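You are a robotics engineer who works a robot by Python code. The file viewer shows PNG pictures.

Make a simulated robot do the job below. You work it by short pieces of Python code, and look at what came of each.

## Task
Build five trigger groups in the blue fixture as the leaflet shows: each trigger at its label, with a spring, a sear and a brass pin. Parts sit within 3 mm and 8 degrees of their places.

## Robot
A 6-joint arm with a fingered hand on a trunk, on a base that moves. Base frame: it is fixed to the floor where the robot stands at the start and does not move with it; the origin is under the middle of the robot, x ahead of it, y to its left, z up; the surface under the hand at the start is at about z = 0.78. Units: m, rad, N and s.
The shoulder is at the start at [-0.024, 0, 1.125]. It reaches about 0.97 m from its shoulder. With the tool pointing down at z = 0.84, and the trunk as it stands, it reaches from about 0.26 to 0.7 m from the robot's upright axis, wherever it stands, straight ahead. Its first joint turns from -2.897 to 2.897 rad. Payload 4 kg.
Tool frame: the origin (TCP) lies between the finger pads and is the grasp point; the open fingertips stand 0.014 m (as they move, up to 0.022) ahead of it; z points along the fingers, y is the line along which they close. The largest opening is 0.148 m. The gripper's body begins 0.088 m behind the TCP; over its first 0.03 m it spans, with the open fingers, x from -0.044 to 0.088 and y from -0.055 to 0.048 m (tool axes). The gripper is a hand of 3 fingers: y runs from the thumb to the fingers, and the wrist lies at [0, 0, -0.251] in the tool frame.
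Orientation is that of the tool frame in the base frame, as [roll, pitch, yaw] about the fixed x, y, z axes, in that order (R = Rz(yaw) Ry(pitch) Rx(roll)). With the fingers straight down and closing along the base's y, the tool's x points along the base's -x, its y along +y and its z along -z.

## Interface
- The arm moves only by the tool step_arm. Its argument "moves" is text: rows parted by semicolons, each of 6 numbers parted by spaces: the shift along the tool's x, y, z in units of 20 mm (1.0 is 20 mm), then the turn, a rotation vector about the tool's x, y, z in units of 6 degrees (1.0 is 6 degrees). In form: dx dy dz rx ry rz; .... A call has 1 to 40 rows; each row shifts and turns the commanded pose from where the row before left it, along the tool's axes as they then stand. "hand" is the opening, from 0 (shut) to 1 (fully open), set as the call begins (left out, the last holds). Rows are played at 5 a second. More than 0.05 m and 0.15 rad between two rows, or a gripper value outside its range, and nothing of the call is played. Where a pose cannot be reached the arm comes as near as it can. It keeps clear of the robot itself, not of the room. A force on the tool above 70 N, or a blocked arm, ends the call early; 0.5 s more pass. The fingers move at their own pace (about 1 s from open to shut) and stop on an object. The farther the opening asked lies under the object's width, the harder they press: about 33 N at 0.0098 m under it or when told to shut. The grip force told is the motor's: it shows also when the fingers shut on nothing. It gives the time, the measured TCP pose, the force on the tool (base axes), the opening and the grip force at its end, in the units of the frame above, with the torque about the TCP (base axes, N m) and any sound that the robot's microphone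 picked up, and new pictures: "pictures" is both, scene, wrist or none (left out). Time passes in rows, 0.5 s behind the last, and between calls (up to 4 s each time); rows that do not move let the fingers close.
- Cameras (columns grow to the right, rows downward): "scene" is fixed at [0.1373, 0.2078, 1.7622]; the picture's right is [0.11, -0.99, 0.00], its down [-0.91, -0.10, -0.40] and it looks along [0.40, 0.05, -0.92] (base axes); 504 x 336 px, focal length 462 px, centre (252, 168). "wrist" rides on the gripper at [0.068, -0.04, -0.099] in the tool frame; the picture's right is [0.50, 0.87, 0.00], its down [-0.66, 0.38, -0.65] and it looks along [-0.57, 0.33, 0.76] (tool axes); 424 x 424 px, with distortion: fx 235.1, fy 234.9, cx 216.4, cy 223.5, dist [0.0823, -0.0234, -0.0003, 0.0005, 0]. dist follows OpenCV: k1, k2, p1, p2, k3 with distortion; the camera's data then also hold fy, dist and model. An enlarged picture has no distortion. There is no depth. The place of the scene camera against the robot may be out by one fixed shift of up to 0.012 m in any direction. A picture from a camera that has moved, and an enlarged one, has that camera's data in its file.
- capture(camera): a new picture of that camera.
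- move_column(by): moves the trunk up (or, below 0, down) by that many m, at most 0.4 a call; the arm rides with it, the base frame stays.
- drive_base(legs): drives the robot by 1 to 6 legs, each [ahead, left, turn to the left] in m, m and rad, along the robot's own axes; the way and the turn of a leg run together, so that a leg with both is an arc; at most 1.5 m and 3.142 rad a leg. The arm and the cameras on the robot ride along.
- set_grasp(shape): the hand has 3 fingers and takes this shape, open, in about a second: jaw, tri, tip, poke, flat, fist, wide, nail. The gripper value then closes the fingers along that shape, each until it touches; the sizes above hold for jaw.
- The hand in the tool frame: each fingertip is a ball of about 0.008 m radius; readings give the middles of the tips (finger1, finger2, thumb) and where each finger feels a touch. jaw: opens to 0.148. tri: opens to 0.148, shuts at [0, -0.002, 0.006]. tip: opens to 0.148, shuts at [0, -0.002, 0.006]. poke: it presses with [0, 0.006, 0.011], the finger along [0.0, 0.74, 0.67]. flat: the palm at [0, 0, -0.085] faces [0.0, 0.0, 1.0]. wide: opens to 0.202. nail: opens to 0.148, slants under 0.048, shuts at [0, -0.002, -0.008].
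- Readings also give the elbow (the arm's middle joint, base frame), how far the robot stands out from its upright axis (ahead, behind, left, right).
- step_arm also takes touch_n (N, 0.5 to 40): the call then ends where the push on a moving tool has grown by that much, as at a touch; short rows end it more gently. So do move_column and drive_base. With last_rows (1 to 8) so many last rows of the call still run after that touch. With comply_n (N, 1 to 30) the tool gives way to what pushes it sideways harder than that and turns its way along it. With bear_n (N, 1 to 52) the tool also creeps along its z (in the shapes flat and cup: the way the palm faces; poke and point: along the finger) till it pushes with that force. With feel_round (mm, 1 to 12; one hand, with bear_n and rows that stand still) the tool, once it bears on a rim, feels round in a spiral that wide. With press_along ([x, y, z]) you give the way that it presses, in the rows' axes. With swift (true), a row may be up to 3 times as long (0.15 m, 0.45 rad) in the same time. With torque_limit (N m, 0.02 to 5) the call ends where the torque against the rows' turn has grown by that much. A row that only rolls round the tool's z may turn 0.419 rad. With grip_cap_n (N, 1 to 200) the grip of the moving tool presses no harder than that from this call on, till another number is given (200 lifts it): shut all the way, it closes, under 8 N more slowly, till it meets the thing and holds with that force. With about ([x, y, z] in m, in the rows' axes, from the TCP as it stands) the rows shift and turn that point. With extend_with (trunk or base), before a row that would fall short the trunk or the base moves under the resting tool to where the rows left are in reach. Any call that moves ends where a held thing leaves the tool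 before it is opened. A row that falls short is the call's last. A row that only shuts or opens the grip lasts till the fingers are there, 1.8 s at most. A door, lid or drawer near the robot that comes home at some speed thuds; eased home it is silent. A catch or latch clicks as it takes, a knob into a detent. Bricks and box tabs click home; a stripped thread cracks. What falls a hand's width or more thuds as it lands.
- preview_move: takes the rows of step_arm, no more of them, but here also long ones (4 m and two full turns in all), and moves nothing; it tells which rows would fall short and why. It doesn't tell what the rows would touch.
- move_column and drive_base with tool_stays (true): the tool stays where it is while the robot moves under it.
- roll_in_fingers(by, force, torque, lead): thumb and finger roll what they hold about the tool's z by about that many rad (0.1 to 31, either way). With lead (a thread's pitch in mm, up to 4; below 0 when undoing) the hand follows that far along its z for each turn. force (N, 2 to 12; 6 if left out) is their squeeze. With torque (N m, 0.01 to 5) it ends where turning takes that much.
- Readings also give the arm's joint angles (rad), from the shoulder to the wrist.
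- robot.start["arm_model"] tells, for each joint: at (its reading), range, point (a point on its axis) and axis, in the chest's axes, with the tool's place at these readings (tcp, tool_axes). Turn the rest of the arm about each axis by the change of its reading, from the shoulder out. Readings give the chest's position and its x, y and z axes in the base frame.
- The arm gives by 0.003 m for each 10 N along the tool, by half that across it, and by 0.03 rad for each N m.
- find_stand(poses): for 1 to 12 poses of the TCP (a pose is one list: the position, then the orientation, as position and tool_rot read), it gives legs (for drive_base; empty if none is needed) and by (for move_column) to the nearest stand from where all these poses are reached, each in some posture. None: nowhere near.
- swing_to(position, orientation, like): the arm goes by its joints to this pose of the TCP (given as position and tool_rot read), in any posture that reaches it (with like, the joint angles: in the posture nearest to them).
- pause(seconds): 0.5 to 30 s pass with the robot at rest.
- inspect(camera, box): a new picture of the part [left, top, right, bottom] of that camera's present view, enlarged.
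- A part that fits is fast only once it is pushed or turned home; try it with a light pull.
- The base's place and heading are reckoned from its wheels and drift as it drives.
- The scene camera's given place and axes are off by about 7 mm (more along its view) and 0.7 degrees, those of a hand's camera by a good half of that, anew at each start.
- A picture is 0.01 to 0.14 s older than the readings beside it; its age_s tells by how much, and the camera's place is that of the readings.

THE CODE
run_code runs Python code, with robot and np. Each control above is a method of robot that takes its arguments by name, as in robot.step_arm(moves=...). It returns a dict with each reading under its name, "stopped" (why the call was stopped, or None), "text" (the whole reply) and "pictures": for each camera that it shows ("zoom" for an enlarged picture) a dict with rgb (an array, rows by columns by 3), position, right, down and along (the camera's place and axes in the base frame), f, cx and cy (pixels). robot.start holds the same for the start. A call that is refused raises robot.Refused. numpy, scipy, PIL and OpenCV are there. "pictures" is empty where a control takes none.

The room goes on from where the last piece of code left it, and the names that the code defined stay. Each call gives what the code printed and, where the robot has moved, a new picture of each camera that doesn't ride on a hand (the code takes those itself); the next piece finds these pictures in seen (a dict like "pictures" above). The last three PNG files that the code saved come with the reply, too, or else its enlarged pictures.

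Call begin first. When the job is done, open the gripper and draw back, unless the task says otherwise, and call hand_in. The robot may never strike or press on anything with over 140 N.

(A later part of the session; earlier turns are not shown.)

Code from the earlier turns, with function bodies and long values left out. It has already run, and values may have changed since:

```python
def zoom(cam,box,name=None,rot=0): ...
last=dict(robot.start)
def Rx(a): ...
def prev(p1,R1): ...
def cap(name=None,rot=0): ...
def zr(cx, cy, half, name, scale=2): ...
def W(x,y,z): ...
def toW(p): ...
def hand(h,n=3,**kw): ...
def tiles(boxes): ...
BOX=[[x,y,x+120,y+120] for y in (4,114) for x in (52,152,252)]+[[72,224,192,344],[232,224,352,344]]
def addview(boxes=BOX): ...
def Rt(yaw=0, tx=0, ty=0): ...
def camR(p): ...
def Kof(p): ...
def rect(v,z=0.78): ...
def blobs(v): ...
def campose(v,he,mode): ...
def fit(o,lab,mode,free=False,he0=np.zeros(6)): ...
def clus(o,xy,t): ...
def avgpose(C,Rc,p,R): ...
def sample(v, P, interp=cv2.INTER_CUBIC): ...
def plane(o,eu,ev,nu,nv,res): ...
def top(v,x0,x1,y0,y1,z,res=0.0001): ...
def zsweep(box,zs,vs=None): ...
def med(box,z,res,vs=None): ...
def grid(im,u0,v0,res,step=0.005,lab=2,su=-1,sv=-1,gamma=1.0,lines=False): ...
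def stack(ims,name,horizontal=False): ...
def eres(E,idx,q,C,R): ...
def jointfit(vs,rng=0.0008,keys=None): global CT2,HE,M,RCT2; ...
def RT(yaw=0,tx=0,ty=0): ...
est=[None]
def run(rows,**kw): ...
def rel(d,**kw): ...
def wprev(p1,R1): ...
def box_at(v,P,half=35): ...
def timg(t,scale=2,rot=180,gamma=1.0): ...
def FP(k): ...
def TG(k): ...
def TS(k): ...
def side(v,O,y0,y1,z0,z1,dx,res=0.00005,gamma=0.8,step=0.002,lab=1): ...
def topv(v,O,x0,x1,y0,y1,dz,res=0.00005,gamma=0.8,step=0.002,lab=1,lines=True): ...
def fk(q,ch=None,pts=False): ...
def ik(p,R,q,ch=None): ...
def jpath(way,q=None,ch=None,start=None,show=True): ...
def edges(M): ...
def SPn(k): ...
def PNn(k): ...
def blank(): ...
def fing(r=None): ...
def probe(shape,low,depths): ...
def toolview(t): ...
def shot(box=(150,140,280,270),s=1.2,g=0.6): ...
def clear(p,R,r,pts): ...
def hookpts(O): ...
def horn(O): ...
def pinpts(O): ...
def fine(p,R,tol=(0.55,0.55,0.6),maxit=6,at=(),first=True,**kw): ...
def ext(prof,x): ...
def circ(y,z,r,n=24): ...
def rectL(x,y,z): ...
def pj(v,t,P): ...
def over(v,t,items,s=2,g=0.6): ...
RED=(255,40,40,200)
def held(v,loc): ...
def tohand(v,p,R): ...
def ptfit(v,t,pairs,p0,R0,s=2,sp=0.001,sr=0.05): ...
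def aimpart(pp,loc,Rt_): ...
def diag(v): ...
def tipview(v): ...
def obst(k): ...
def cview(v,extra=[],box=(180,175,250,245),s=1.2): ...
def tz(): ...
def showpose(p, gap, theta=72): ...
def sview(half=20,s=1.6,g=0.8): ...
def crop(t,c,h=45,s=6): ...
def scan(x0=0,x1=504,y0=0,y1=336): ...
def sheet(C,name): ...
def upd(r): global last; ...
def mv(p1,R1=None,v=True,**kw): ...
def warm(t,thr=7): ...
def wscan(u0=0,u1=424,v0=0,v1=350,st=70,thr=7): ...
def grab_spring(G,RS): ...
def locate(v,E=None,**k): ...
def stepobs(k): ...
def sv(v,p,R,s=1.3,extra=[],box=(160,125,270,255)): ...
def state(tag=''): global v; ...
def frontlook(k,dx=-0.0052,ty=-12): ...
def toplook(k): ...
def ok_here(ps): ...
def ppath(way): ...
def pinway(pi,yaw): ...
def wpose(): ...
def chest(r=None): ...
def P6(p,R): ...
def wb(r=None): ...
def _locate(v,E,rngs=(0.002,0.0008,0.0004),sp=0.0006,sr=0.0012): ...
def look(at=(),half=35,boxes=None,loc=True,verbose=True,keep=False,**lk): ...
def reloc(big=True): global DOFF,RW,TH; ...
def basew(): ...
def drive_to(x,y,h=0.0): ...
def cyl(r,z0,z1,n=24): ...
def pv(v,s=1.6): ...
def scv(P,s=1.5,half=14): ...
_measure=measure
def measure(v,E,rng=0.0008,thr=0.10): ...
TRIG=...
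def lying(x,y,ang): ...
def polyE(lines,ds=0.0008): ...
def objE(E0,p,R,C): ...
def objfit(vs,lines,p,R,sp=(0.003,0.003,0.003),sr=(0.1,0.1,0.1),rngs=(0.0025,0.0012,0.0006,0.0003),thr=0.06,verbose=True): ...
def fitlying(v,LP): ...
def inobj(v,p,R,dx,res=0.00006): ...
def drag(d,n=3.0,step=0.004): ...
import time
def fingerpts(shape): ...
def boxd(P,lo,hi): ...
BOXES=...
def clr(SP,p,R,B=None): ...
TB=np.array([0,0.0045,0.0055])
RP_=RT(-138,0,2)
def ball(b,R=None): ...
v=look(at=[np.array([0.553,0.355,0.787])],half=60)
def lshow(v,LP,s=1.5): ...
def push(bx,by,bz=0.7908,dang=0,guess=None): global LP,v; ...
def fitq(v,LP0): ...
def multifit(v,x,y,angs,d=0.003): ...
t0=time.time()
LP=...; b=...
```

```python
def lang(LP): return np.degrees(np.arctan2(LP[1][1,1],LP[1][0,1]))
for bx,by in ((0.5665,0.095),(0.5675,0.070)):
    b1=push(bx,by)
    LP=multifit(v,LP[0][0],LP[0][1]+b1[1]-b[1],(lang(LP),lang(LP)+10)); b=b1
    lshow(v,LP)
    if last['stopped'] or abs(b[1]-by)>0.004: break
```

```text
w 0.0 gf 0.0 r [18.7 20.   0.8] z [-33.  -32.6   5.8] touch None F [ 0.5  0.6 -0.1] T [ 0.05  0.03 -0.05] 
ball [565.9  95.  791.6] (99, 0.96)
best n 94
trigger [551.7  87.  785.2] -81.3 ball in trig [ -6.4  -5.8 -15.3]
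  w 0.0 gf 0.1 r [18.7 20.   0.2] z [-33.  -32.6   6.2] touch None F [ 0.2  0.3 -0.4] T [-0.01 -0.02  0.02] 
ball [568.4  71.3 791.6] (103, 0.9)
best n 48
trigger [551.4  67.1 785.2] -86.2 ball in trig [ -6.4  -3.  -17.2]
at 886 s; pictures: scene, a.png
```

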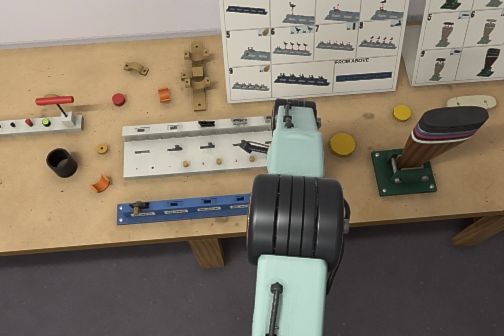

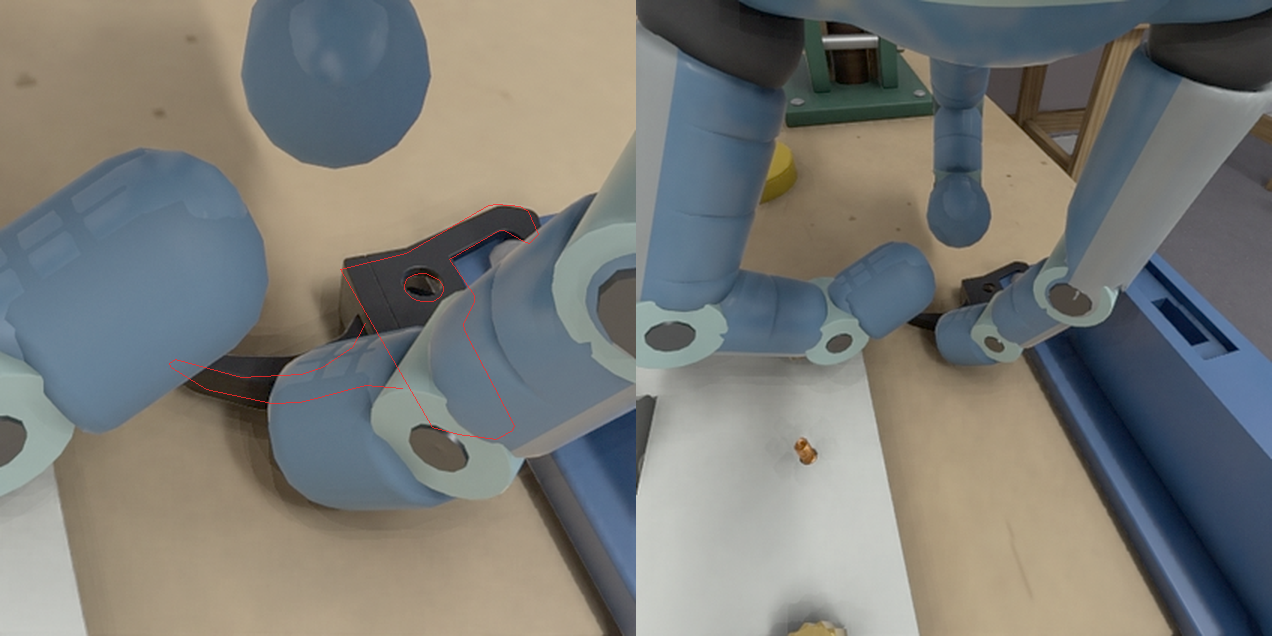

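```python
mv(ball([0.5665,0.083,0.7912]),RP_,step=0.004,touch_n=3.0,v=False)
v=look(at=[np.array([0.556,0.06,0.787])],half=70)
LP=multifit(v,LP[0][0],LP[0][1],(-80,-88)); lshow(v,LP)
b=v['pt']+v['Rt']@TB; print(b)
```

```text
look: TCP [563.21  84.43 796.22] corr [ 0.5 -0.3  0.2 -0.7  0.7 -0.2] edges (101, 0.95)
best n 119
trigger [551.4  65.8 785.2] -86.9 ball in trig [ -5.4 -14.5 -15.4]
[0.566  0.0811 0.7906]
at 888 s; pictures: scene, a.png
```

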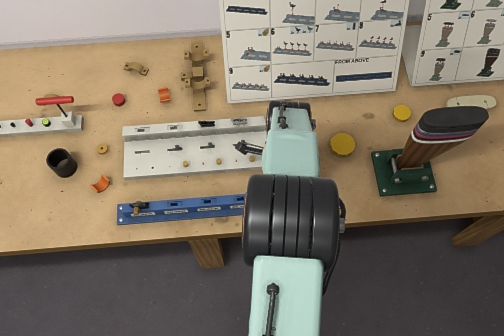

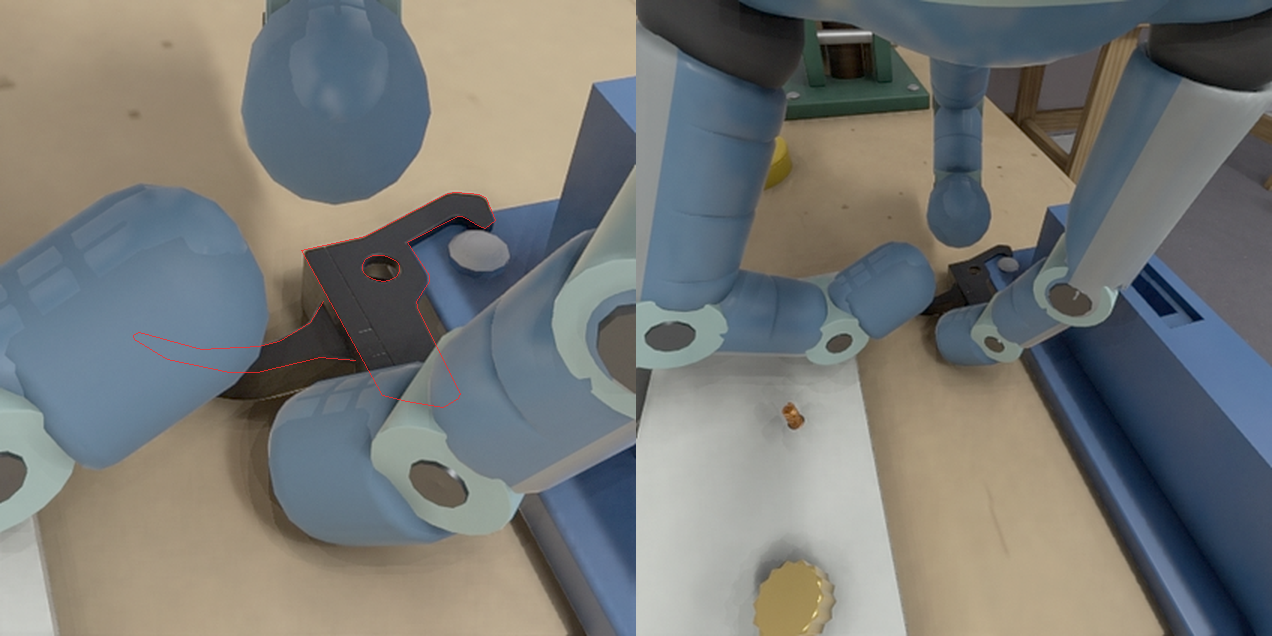

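```python
def push2(bx,by,bz=0.7904):
    global v
    r=mv(ball([bx,by,bz]),RP_,step=0.004,touch_n=3.0,v=False); fing()
    off=wpose()[0]
    v=look(at=[np.array([bx-0.008,by-0.015,0.787])],half=70,loc=False)
    b=v['pt']+v['Rt']@TB; print('ball',np.round(b*1000,1)); return b
b=push2(0.5645,0.072)
for bx,by in ((0.5635,0.045),(0.560,0.018)):
    b1=push2(bx,by)
    LP=multifit(v,b1[0]-0.013,b1[1]-0.009,(lang(LP),lang(LP)+12,lang(LP)+24)); b=b1
    lshow(v,LP)
    if last['stopped'] or abs(b[1]-by)>0.004: break
```

```text
w 0.0 gf 0.0 r [18.7 20.   0.2] z [-33.  -32.6   6.2] touch None F [-0.1  0.7  0. ] T [ 0.    0.02 -0.04] 
ball [563.4  71.2 789.6]
  w 0.0 gf 0.2 r [18.7 20.   0.2] z [-33.  -32.6   6.2] touch None F [ 0.3  0.5 -0.2] T [-0.    0.04 -0.05] 
ball [564.1  44.6 791.1]
best n 32
trigger [551.7  38.5 785.2] -89.1 ball in trig [ -5.9  -5.8 -12.5]
  w 0.0 gf 0.0 r [18.7 20.   0.4] z [-33.  -32.6   5.3] touch None F [0.1 0.5 0.1] T [-0.05  0.02 -0.01] 
ball [559.4  17.8 790.5]
best n 24
trigger [540.2   6.6 785.2] -88.4 ball in trig [ -5.3 -10.6 -19.6]
at 894 s; pictures: scene, a.png
```

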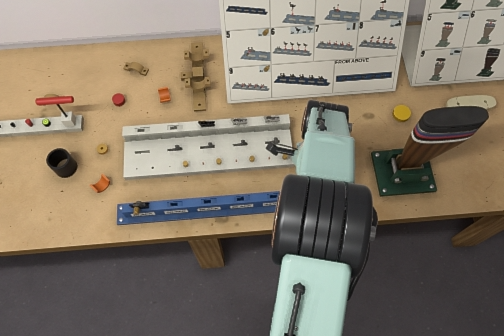

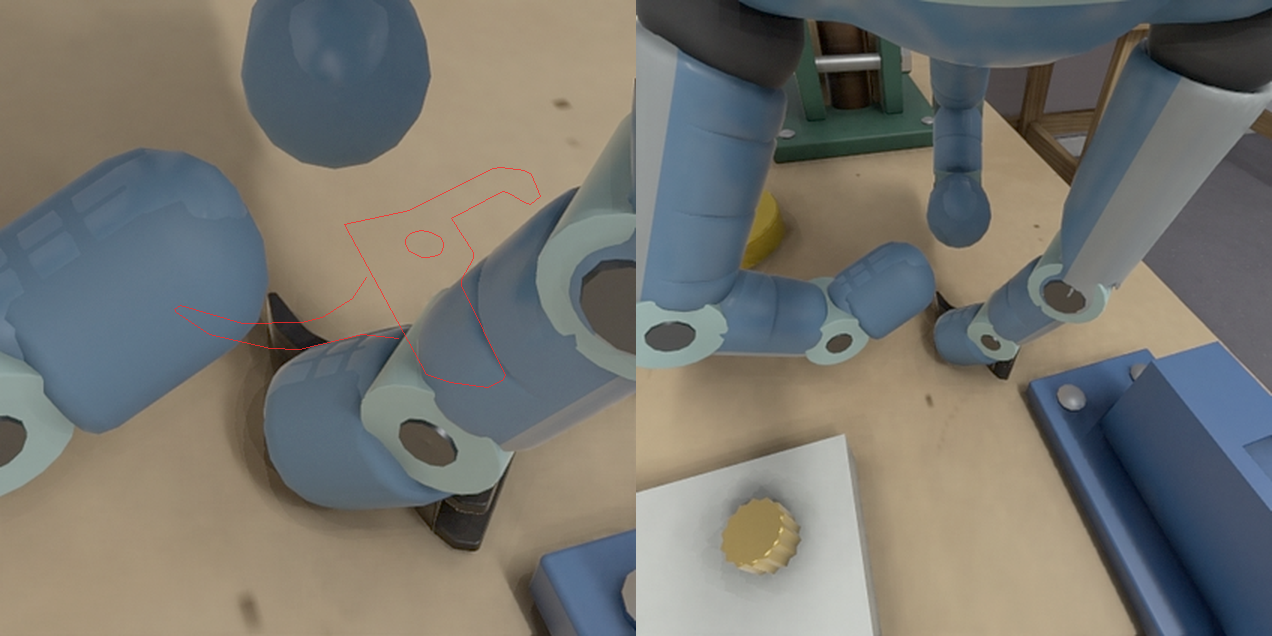

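```python
rel([0,0,15],step=0.004,v=False); rel([0,0,70],v=False)
mv([0.545,0.02,0.88],RT(-100),v=False)
v=look(at=[np.array([0.55,0.025,0.787])],half=50)
a=topv(v,np.zeros(3),0.50,0.60,-0.03,0.07,0.7904,res=0.00015,step=0.01)
stack([a,timg(zoom('wrist',[0,0,424,424]),1.5,gamma=0.7)],'a.png',True)
```

```text
look: TCP [544.66  20.62 880.14] corr [ 1.4  0.5 -0.   0.4 -0.8  0.2] edges (102, 1.0)
at 898 s; pictures: scene, a.png
```

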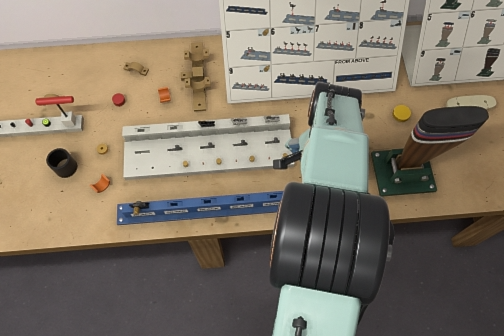

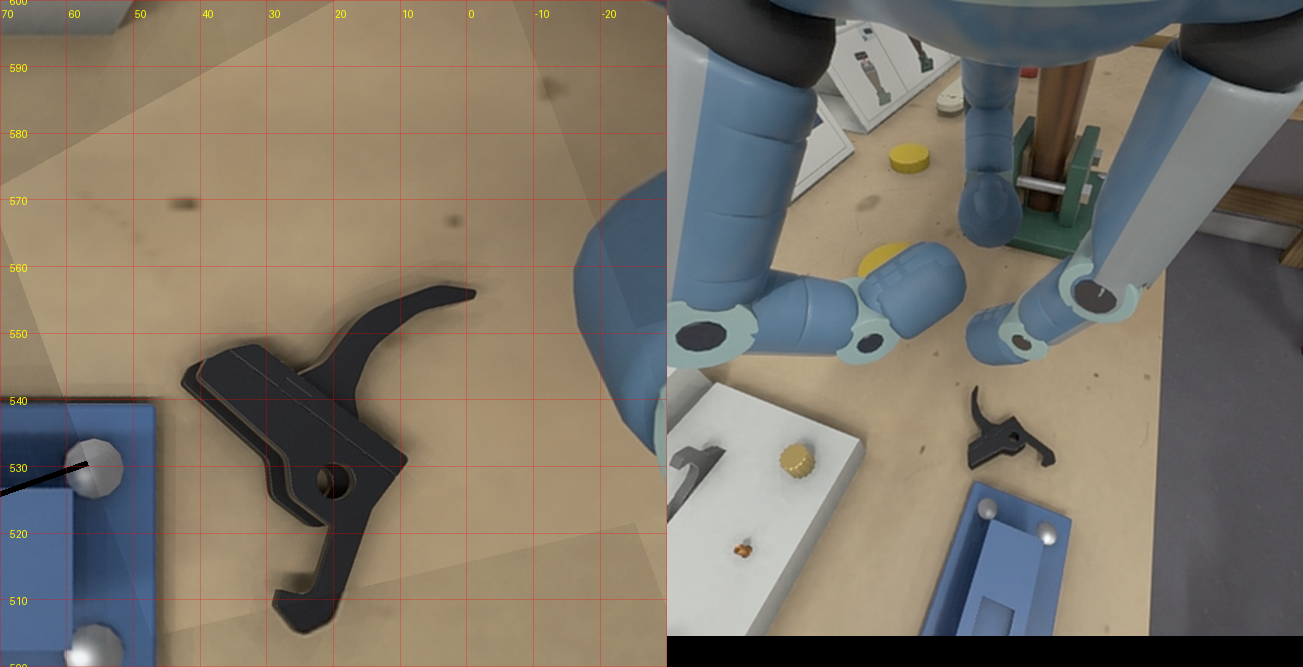

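```python
LP=multifit(v,0.539,0.024,(-127,)); print(LP[0],lang(LP))
o=over(v,v['tiles'][-1],[([TRIG[0],TRIG[4],TRIG[8]],*LP,RED)],s=1.0)
ims=[]
for shp in ('tip','nail'):
    upd(robot.set_grasp(shape=shp)); hand(0.22,n=6); fing()
    w=look(boxes=BOX+[[0,100,212,312],[212,100,424,312],[0,212,212,424],[212,212,424,424]],loc=False)
    az=-90; er=w['Rt']@np.array([np.cos(np.radians(az)),np.sin(np.radians(az)),0]); ez=w['Rt'][:,2]; res=0.0002
    im,m=sample(w,plane(w['pt']+er*0.09+ez*(-0.09)+w['Rt'][:,0]*0.005,-er,ez,int(0.09/res),int(0.11/res),res))
    ims.append(grid(im,0.09,0.09,res,step=0.01,lab=1,gamma=0.7,lines=True))
stack(ims+[o],'a.png',True)
```

```text
best n 155
[0.5385 0.0234 0.7852] -127.13118365131972
  w 0.0324 gf 0.0 r [23.6 23.3 25.5] z [6.4 6.3 5.5] touch None F [ 0.  -0.1  0.2] T [0.03 0.   0.01] 
  w 0.0326 gf 0.0 r [24.3 24.7 23.9] z [-8.7 -8.6 -8.3] touch None F [ 0.  -0.  -0.1] T [ 0.01  0.01 -0.03]
at 908 s; pictures: scene, a.png
```

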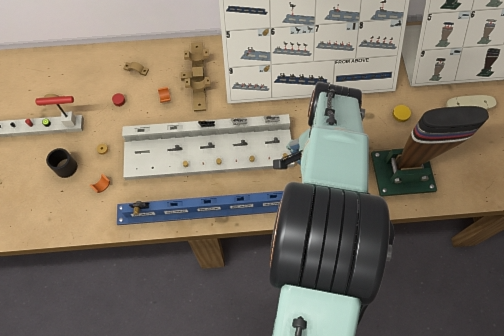

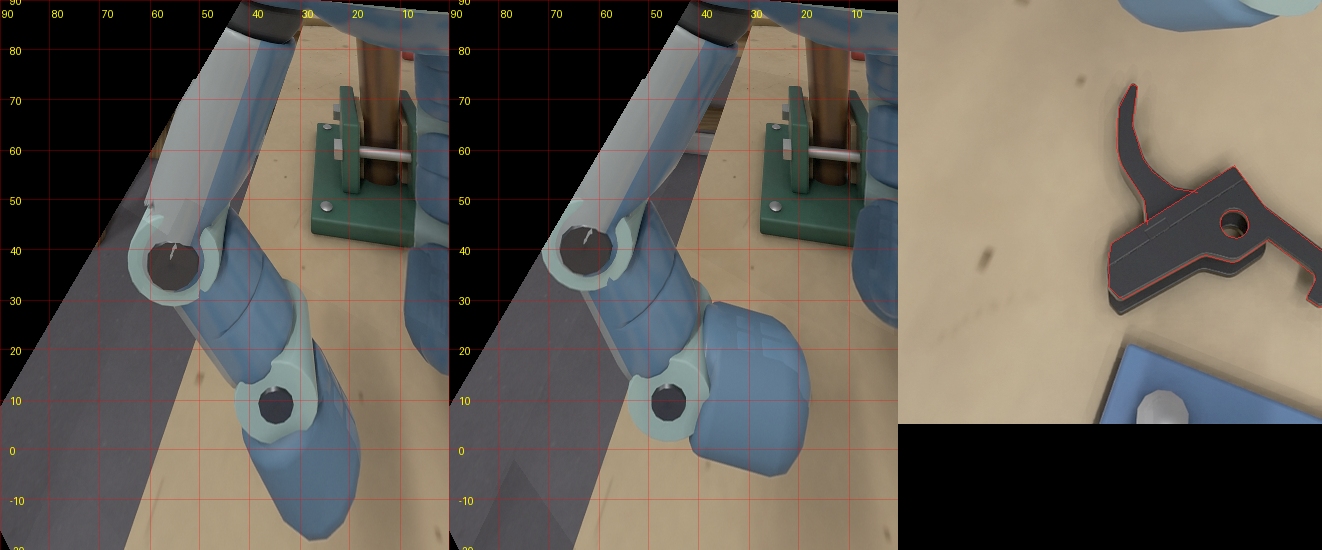

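```python
upd(robot.set_grasp(shape='tip')); hand(0.21,n=6); fing()
def tipsph(r): 
    r=np.broadcast_to(r,3)
    return fingerpts([(az,[(37,90,9),(ri+31,42,9),(ri+10,14,8.5),(ri,-6,8)]) for az,ri in zip((30,150,-90),r)])
def onlying(LP,yt,zt,z): p=LP[0]+LP[1]@np.array([0,yt,zt])/1000; p[2]=z; return p
RA_=RT(-120); GA=onlying(LP,-3,-1.5,0.7955)
B2=dict(BOXES); B2['screw']=([524,50,780],[534,61,789.5]); B2['screw2']=([497,50,780],[507,61,789.5])
print(GA,clr(tipsph(24),GA,RA_,B2))
mv(GA+[0,0,0.045],RA_,v=False)
v=fine(GA+[0,0,0.018],RA_,tol=(0.8,0.8,1),at=[LP[0]])
LP=fitlying(v,LP); 
def balls(v,LP):
    f=np.array(last['fingertips']); return np.round((f@v['Rt'].T+v['pt']-LP[0])@LP[1]*1000,1)
print(balls(v,LP))
lshow(v,LP)
```

```text
w 0.0305 gf 0.2 r [23.4 22.9 23.7] z [5.8 5.9 6.8] touch None F [ 0.  -0.  -0.2] T [-0.01  0.02  0.01] 
[0.5415 0.0249 0.7955] {'block': 5.6, 'plate': -0.4, 'tray': 20.9, 'pins': 20.8, 'table': 1.5, 'screw': 2.1, 'screw2': 8.4}
  err [ 0.36  0.88 -0.92] [-0.2 -6.1  0.1] 87 F [ 0.  -0.1  0.1]
  err [ 0.24 -0.11  0.09] [ 0.3 -5.5 -0.3] 86 F [-0.1 -0.4  0.2]
fit shift [ 0.09 -0.2   0.  ] turn [-0.   0.   0.1] n 160 / 246 inl 0.84
[[-22.7 -24.6 -11. ]
 [-22.5  14.6 -16. ]
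 [-21.5  -0.7  22. ]]
trigger [538.6  23.2 785.2] -127.0 ball in trig [-22.9  -3.7  -6.1]
at 915 s; pictures: scene, a.png
```

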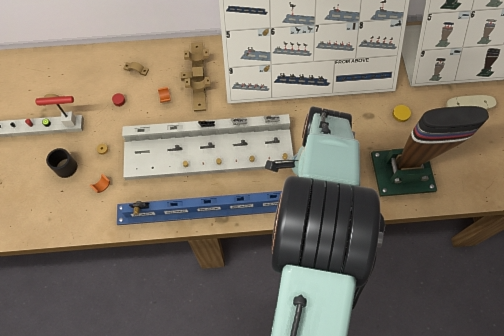

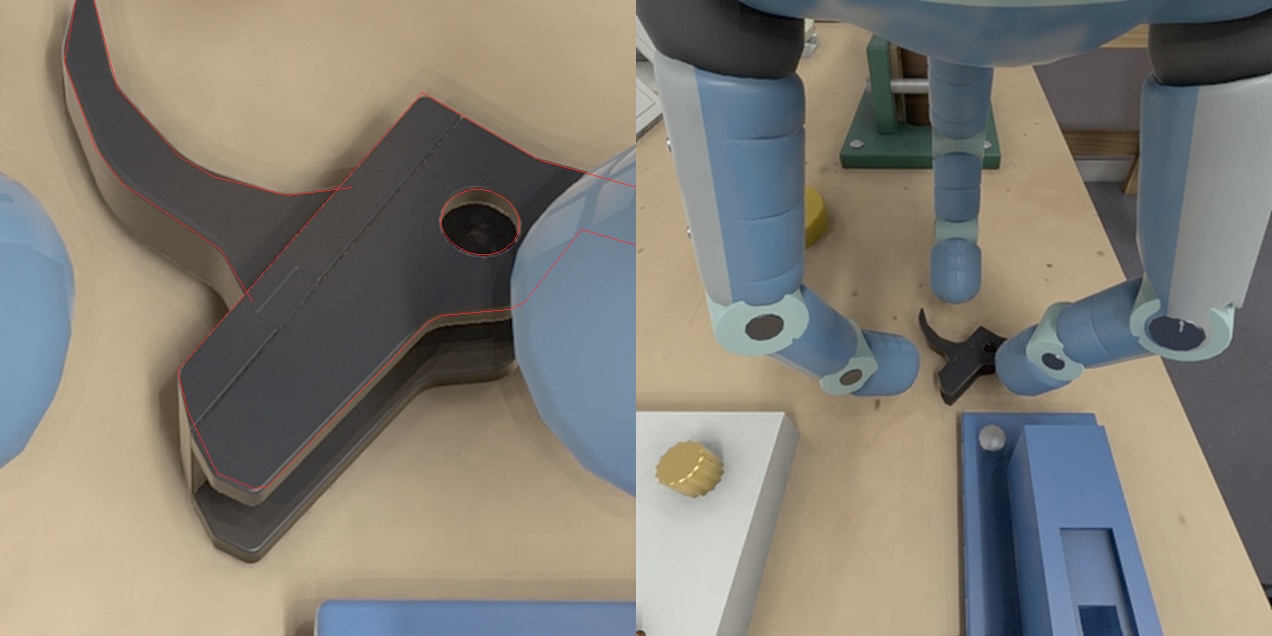

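```python
hand(0.18,n=5)
r=mv(GA+[0.0005,-0.001,0],RA_,step=0.002,touch_n=2.0,v=False); fing()
v=look(verbose=True); print(balls(v,LP))
hand(0.0,n=8,grip_cap_n=4); fing()
v=look(at=[LP[0]],half=50); LP=fitlying(v,LP); print(balls(v,LP)); lshow(v,LP)
```

```text
w 0.0258 gf 0.0 r [21.7 21.6 21.1] z [6.1 6.1 5.7] touch [None, None, [-0.0021, -0.0226, 0.0149]] F [-0.1  0.   0.9] T [ 0.01  0.02 -0.01] 
look: TCP [541.71  22.47 795.5 ] corr [ 0.6  0.4 -0.2  0.3  0.4  0.6] edges (72, 1.0)
[[ -4.3 -21.  -11.9]
 [ -4.2  15.9 -16. ]
 [ -4.5   1.4  18. ]]
  w 0.0141 gf 4.2 r [13.  15.  15.6] z [4.9 5.4 6.2] touch [[0.0103, 0.0009, 0.0043], [-0.0106, 0.0036, 0.0057], [0.0003, -0.0098, 0.0073]] F [-0.1 -0.1  0.6] T [-0.01 -0.01  0.03] 
look: TCP [541.69  22.44 795.61] corr [ 0.6  0.4 -0.2  0.3  0.4  0.5] edges (71, 1.0)
fit shift [-0.49 -0.88 -0.  ] turn [ 0.  -0.   3.8] n 74 / 246 inl 0.58
[[ -5.6 -13.2  -9.6]
 [ -5.    9.9 -11.9]
 [ -4.2  -1.4  12.6]]
trigger [538.1  22.3 785.2] -123.2 ball in trig [-4.9 -2.3 -7.4]
at 921 s; pictures: scene, a.png
```

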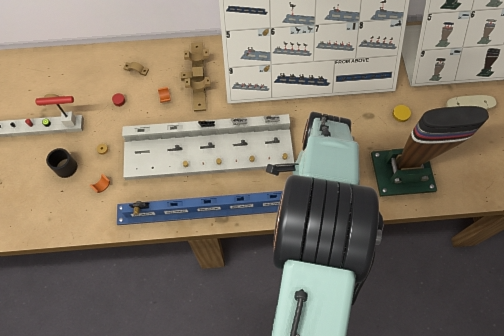

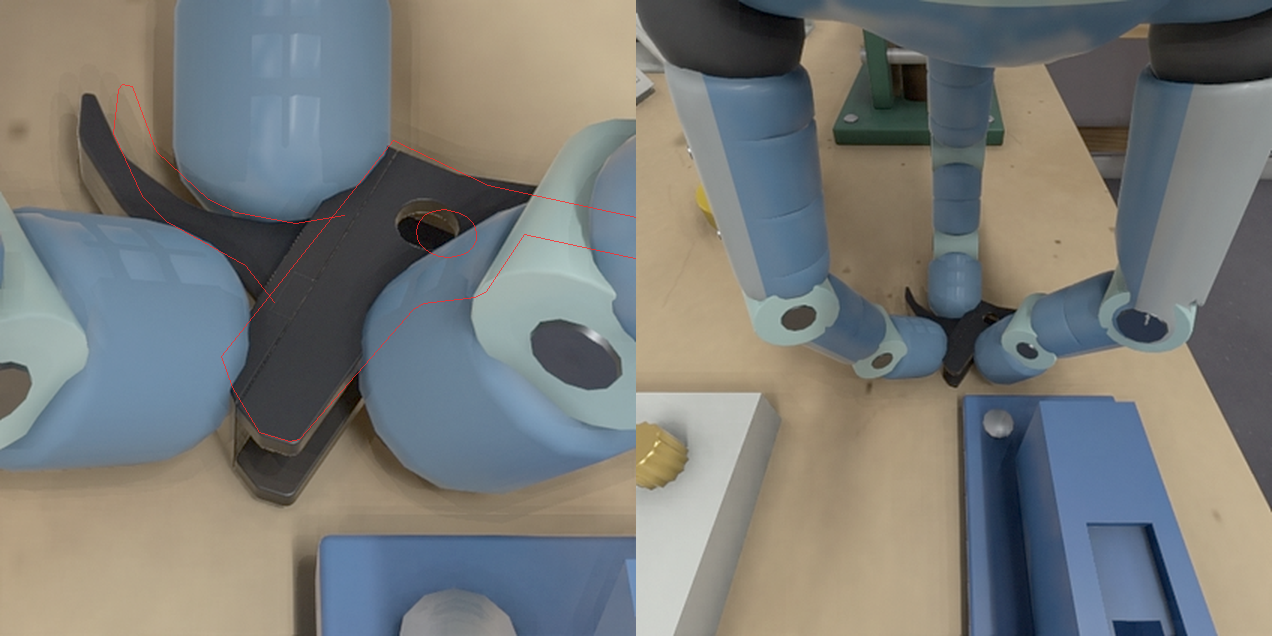

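```python
rel([0,0,3],step=0.001,v=False); fing(); a=shot((170,190,260,280))
p=wpose()[0]
mv([0.535,-0.025,p[2]],RT(-90),step=0.004,astep=0.04,touch_n=3,v=False); fing(); b_=shot((170,190,260,280))
upd(robot.pause(seconds=10)); fing(); c=shot((170,190,260,280))
stack([a,b_,c],'a.png',True)
```

```text
w 0.0142 gf 3.9 r [13.  15.  15.6] z [4.9 5.4 6.2] touch [[0.01, 0.0018, 0.0043], [-0.0116, 0.0034, 0.0065], [-0.0003, -0.0097, 0.0058]] F [-0.2 -0.1  0.4] T [-0.01  0.03 -0.01] 
  w 0.0141 gf 4.1 r [13.  15.  15.6] z [4.9 5.4 6.2] touch [[0.0098, 0.0012, 0.0054], [-0.0101, 0.0029, 0.0067], [0.0001, -0.0102, 0.0054]] F [-0.4 -0.5 -0.8] T [ 0.04 -0.03 -0.01] 
  w 0.0141 gf 4.5 r [13.  15.  15.6] z [4.9 5.4 6.2] touch [[0.0092, 0.0006, 0.0043], [-0.0109, 0.0024, 0.0062], [0.0004, -0.0096, 0.0054]] F [-0.   0.1 -0.3] T [ 0.03 -0.03  0.01]
at 936 s; pictures: scene, a.png
```

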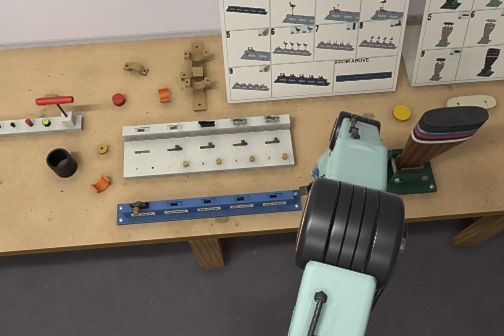

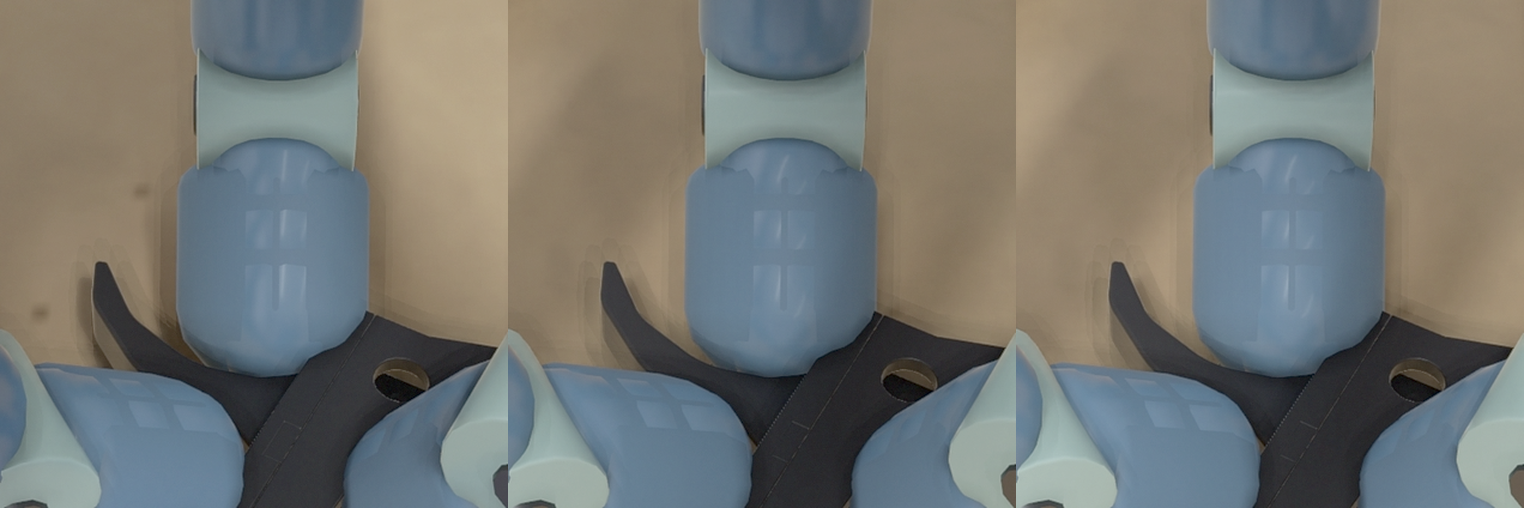

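```python
r=rel([0,0,-4],step=0.001,touch_n=1.5,v=False); fing()
hand(0.14,n=4); hand(0.22,n=4); rel([0,0,25],step=0.004,v=False)
hand(0.30,n=4); fing()
v=look(at=[np.array([0.533,-0.028,0.787])],half=55,loc=False)
LP=multifit(v,0.533,-0.028,(-92,-98)); lshow(v,LP); print(v['pt'],wpose()[0])
```

```text
t 937.3 pW [533.5 -23.2 796.2] F [-0.3 -0.4  0.8] gf 4.0 stopped in row 5: the force on the tool changed by as much a
  w 0.0142 gf 4.0 r [13.  15.  15.6] z [4.9 5.4 6.2] touch [[0.0097, 0.0007, 0.0052], [-0.0109, 0.0022, 0.0052], [0.0005, -0.0097, 0.0051]] F [-0.3 -0.4  0.8] T [ 0.    0.   -0.01] stopped in row 5: the force on the tool changed by as much as was asked; the commanded pose now lies on the row's line, as far along as the tool got
  w 0.043 gf 0.0 r [30.4 29.2 30.4] z [5.7 5.4 6. ] touch None F [ 0.1 -0.1 -0.1] T [ 0.01 -0.01  0.01] 
best n 133
trigger [531.3 -25.3 785.2] -87.9 ball in trig [-28.2  -0.5  -6.6]
[ 0.5334 -0.0246  0.8189] [ 0.5336 -0.0232  0.8212]
at 944 s; pictures: scene, a.png
```

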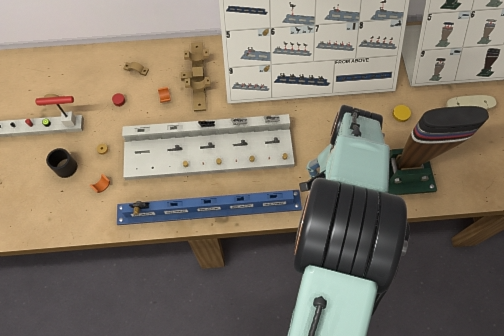

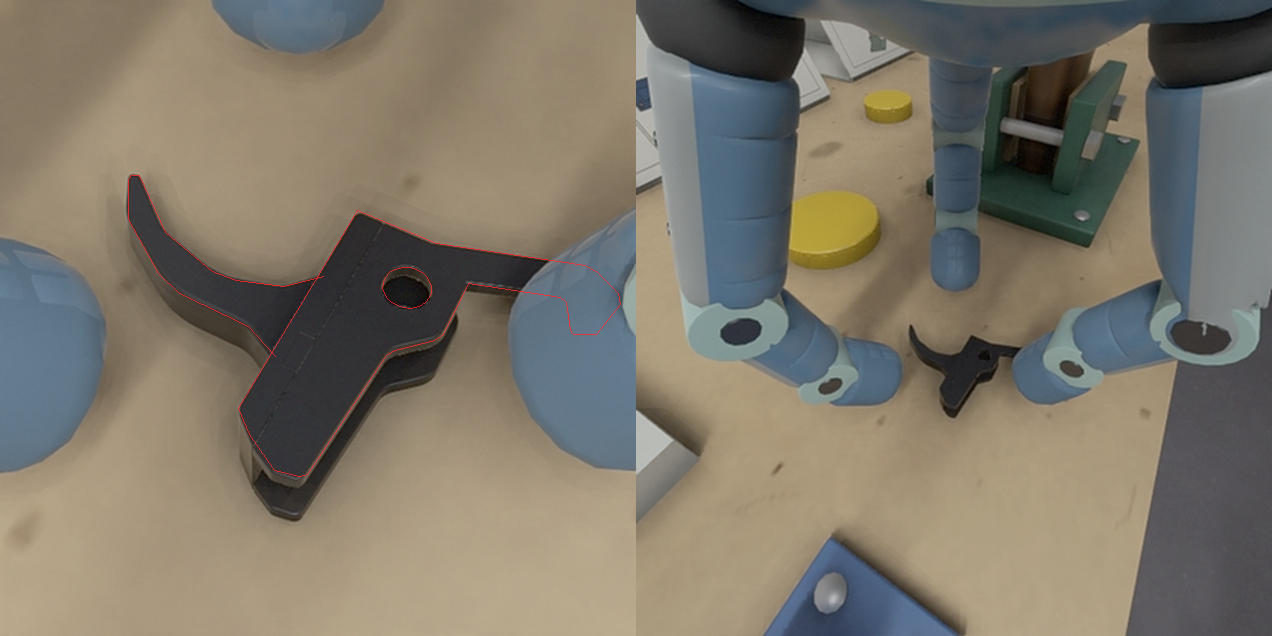

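```python
def lookfree(P,half=55):
    v=look(at=[P],half=half,loc=False); est[0]=(v['pt'].copy(),wpose()[1]); return v
RB_=RT(-88); GB=onlying(LP,-0.3,15,0.7950)
est[0]=(v['pt'].copy(),wpose()[1])
hand(0.34,n=4)
mv(GB+[0,0,0.016],RB_,step=0.005,v=False)
for i in range(3):
    v=lookfree(LP[0]); LP=fitlying(v,LP); GB=onlying(LP,-0.3,15,0.7950); e=GB+[0,0,0.016]-v['pt']; print(np.round(e*1000,1),balls(v,LP).tolist())
    if np.abs(e[:2]).max()<0.0007: break
    rel([e[0]*1000,e[1]*1000,0],v=False)
r=rel([0,0,-19],step=0.002,touch_n=1.5,v=False); fing()
v=lookfree(LP[0]); LP=fitlying(v,LP); print(v['pt'],balls(v,LP).tolist())
hand(0.0,n=10,grip_cap_n=4); fing()
v=lookfree(LP[0]); LP=fitlying(v,LP); print(balls(v,LP)); lshow(v,LP)
```

```text
fit shift [1.35 0.05 0.  ] turn [ 0.  -0.  -0.1] n 196 / 246 inl 0.85
[ 0.8  1.2 -0.6] [[-20.7, -28.3, -1.3], [-20.4, 29.5, -0.2], [-19.9, 0.8, 48.3]]
fit shift [-0.45 -0.36  0.  ] turn [ 0.  -0.   0.1] n 198 / 246 inl 0.85
[ 0.7 -0.9 -0.8] [[-20.9, -30.5, -1.6], [-20.6, 27.3, -0.4], [-20.2, -1.4, 48.1]]
fit shift [-0.1   0.85 -0.  ] turn [ 0.   0.  -0.2] n 193 / 246 inl 0.79
[-0.6  0.7  0.1] [[-20.1, -28.8, -2.7], [-19.7, 29.0, -1.7], [-19.3, 0.4, 46.9]]
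t 951.6 pW [518.8 -26.3 796.8] F [-0.4 -0.3 -0.2] gf 0.1 stopped in row 10: the force on the tool changed by as much 
  w 0.0493 gf 0.1 r [33.9 32.8 32.4] z [5.6 6.  6.5] touch None F [-0.4 -0.3 -0.2] T [ 0.    0.   -0.01] stopped in row 10: the force on the tool changed by as much as was asked; the commanded pose now lies on the row's line, as far along as the tool got
fit shift [ 0.71 -1.15  0.  ] turn [ 0.  -0.   0.5] n 195 / 246 inl 0.83
[ 0.5182 -0.0261  0.7966] [[-5.8, -29.6, -2.7], [-5.4, 28.2, -1.3], [-5.0, -0.7, 47.0]]
  w 0.0151 gf 3.7 r [24.6 23.3  3.4] z [6.4 6.  5.2] touch [[0.0165, 0.0104, 0.0063], [-0.0147, 0.0091, 0.0056], [0.0014, 0.0015, 0.0046]] F [ 0.  -0.1  0.4] T [-0.02 -0.01  0.  ] 
fit shift [ 0.26 -1.29  0.  ] turn [ 0.  -0.   1.9] n 64 / 246 inl 0.67
[[ -5.  -24.    3.4]
 [ -5.5  19.3   6. ]
 [ -6.3  -2.   18.2]]
trigger [533.1 -27.2 785.2] -85.7 ball in trig [-6.  -2.1 10.3]
at 956 s; pictures: scene, a.png
```

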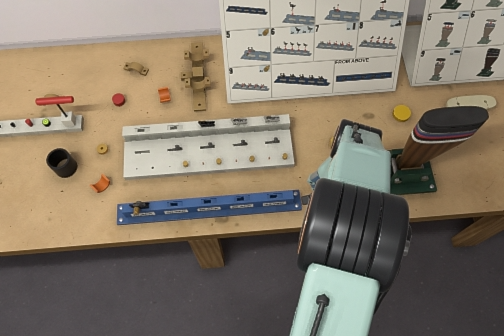

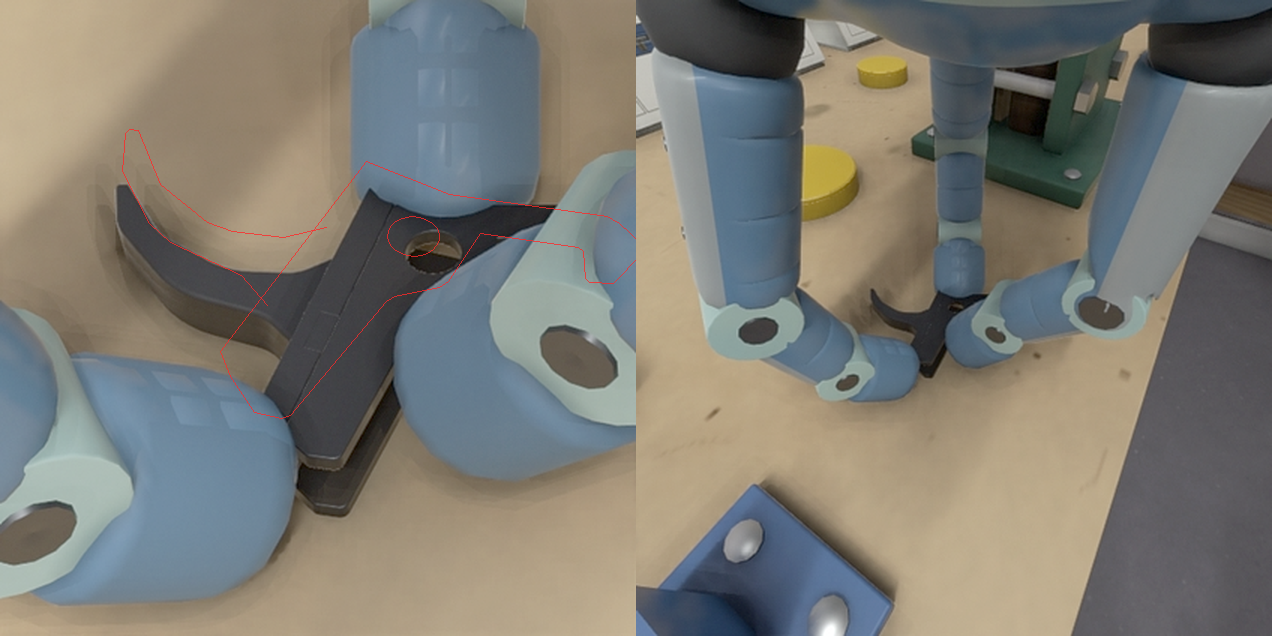

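```python
LP=multifit(v,0.529,-0.027,(-80,-76),d=0.002); print(balls(v,LP)); lshow(v,LP)
f=np.array(last['touch']); print(np.round((f@v['Rt'].T+v['pt']-LP[0])@LP[1]*1000,1))
```

```text
best n 90
[[ -5.  -21.4  -4.6]
 [ -5.5  20.9   5.2]
 [ -6.3  -2.2  13.7]]
trigger [528.6 -25.4 785.2] -76.0 ball in trig [-6.  -0.9  5.9]
[[ -4.6 -16.5  -3.3]
 [ -5.6  15.    3.8]
 [ -6.   -2.2   8.9]]
at 956 s; pictures: a.png
```

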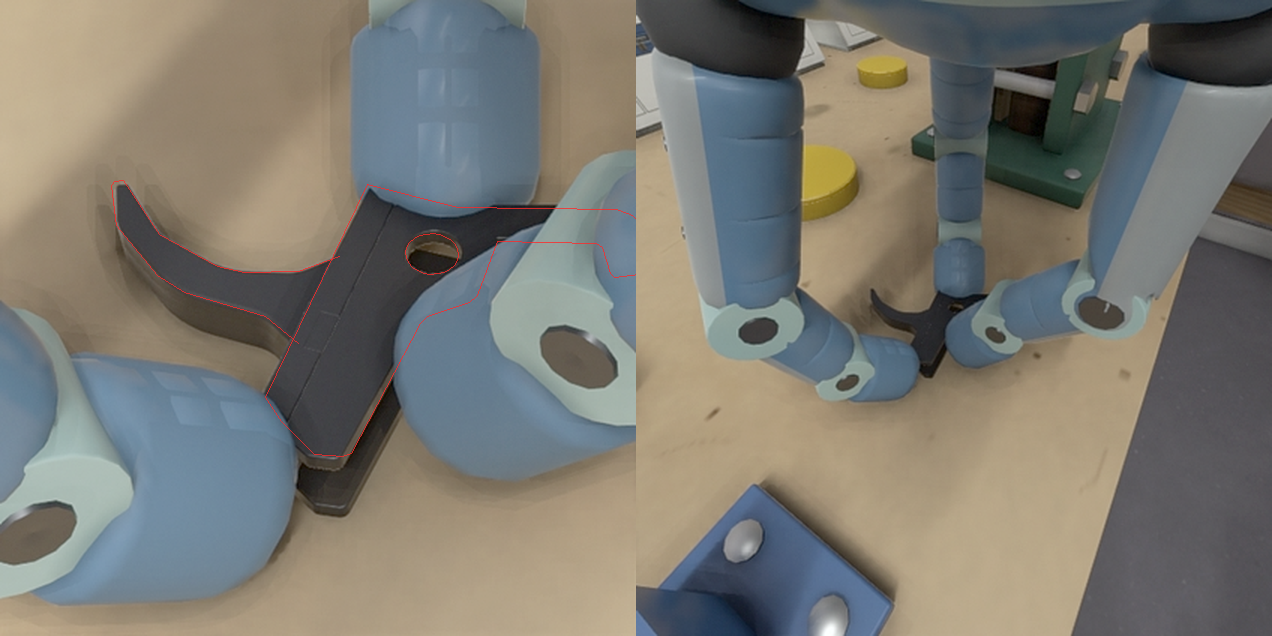

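```python
hand(0.30,n=6); fing()
r=rel([1.0,0,-2.5],step=0.0008,touch_n=2.2,v=False); fing()
v=lookfree(LP[0]); LP=fitlying(v,LP); print(v['pt'],balls(v,LP).tolist()); fing()
```

```text
w 0.0477 gf 0.1 r [30.8 36.7 30.7] z [5.9 6.3 6.1] touch [None, [-0.0329, 0.0183, 0.0153], None] F [-0.1  0.   0.6] T [-0.02 -0.01  0.  ] 
t 959.7 pW [519.  -24.9 795.7] F [ 0.1 -0.8 -0.1] gf 0.0 stopped in row 3: the force on the tool changed by as much a
  w 0.0463 gf 0.0 r [30.8 34.  30.7] z [5.9 5.5 6.1] touch [None, [-0.0298, 0.0161, 0.0143], None] F [ 0.1 -0.8 -0.1] T [-0.   -0.01  0.04] stopped in row 3: the force on the tool changed by as much as was asked; the commanded pose now lies on the row's line, as far along as the tool got
fit shift [-0.73  0.24  0.  ] turn [ 0.  -0.  -0.9] n 221 / 246 inl 0.68
[ 0.5187 -0.0252  0.7957] [[-4.6, -25.5, -11.1], [-5.0, 30.2, -1.8], [-4.4, -8.1, 39.0]]
  w 0.0463 gf 0.0 r [30.8 34.  30.7] z [5.9 5.5 6.1] touch None F [-0.  -0.1  0.2] T [ 0.01 -0.03 -0.01]
at 960 s; pictures: scene, 2686_zoom.png, 2687_zoom.png, 2688_zoom.png
```

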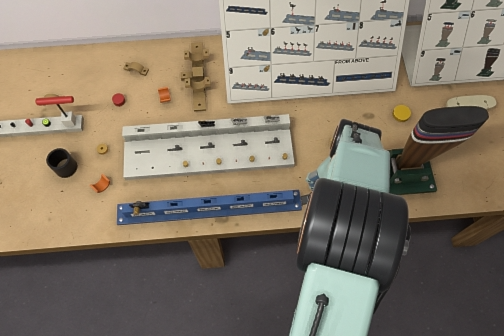

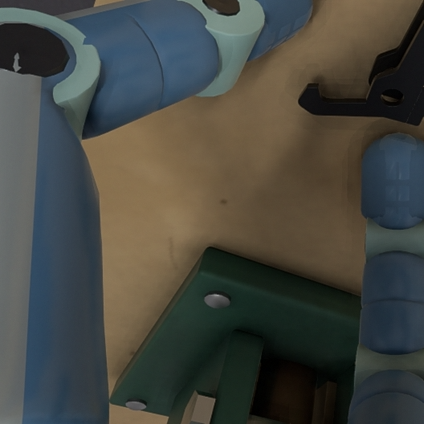

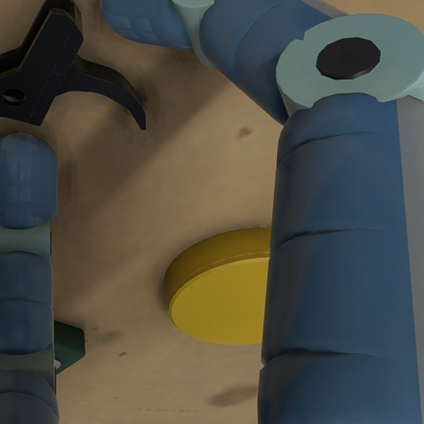

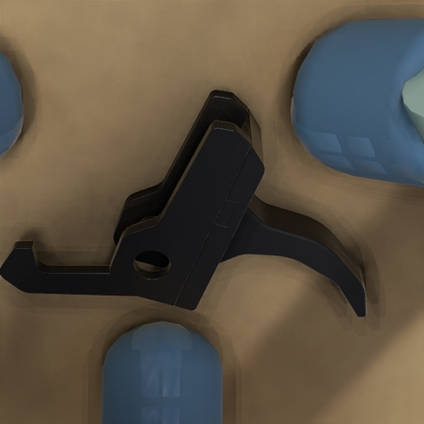

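```python
hand(0.0,n=10,grip_cap_n=5); fing()
v=lookfree(LP[0]); LP=multifit(v,LP[0][0],LP[0][1],(lang(LP),),d=0.002); print(balls(v,LP)); lshow(v,LP)
LOC=tohand(v,*LP)
a=over(v,zoom('wrist',[170,190,260,280]),[([TRIG[0],TRIG[4],TRIG[8]],*LP,RED)],s=1.2)
rel([0,0,4],step=0.001,v=False); fing(); b_=shot((170,190,260,280))
upd(robot.pause(seconds=15)); fing(); c=shot((170,190,260,280))
stack([a,b_,c],'a.png',True)
```

```text
w 0.0141 gf 3.5 r [15.9 20.3 13.5] z [7.1 6.4 5.7] touch [[0.0098, 0.0064, 0.0092], [-0.0124, 0.0078, 0.0054], [0.0022, -0.0067, 0.0061]] F [0.3 0.  1. ] T [ 0.    0.02 -0.01] 
best n 41
[[ -3.8 -12.9  -1.6]
 [ -4.5  19.4   1. ]
 [ -5.2  -2.   20.7]]
trigger [525.9 -23.6 785.2] -78.6 ball in trig [-5.4  0.9  2.9]
  w 0.0141 gf 3.9 r [15.9 20.3 13.5] z [7.1 6.4 5.7] touch [[0.0101, 0.0062, 0.0069], [-0.0134, 0.008, 0.0057], [0.002, -0.0067, 0.0062]] F [ 0.4 -0.8  0.1] T [-0.01 -0.01 -0.02] 
  w 0.0136 gf 4.3 r [16.1 20.6 12.7] z [6.4 6.7 5.2] touch [[0.0089, 0.0071, 0.0065], [-0.0136, 0.0074, 0.0072], [0.002, -0.0057, 0.0059]] F [-0.  -0.  -0.2] T [0.   0.   0.02]
at 980 s; pictures: scene, a.png
```

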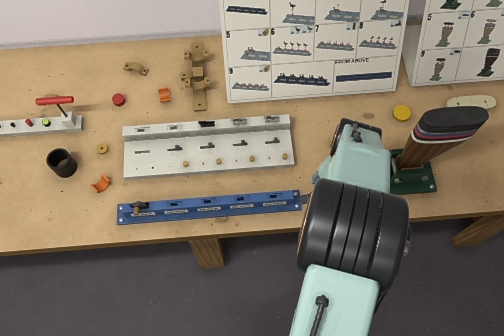

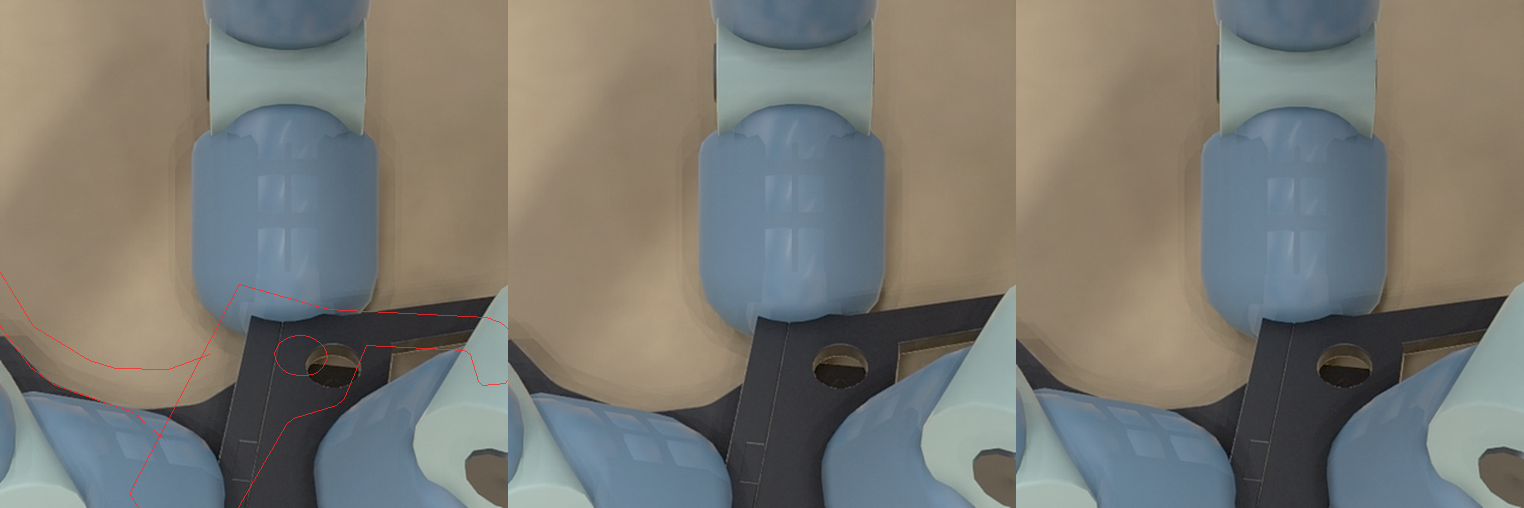

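```python
r=rel([0,0,-3.3],step=0.001,touch_n=2.5,v=False); fing()
hand(0.2,n=4); hand(0.28,n=4); rel([0,0,20],step=0.004,v=False); hand(0.34,n=4)
v=lookfree(LP[0]); LP=multifit(v,0.526,-0.026,(-60,-66),d=0.003); lshow(v,LP)
```

```text
w 0.0136 gf 5.0 r [16.1 20.6 12.7] z [6.4 6.7 5.2] touch [[0.0087, 0.0071, 0.0065], [-0.0125, 0.0074, 0.0067], [0.0024, -0.0063, 0.005]] F [ 0.  -0.3 -0.7] T [-0.04 -0.03 -0.01] 
best n 40
trigger [521.4 -26.4 785.2] -65.0 ball in trig [-24.2  -1.3  -1.4]
at 988 s; pictures: scene, a.png
```

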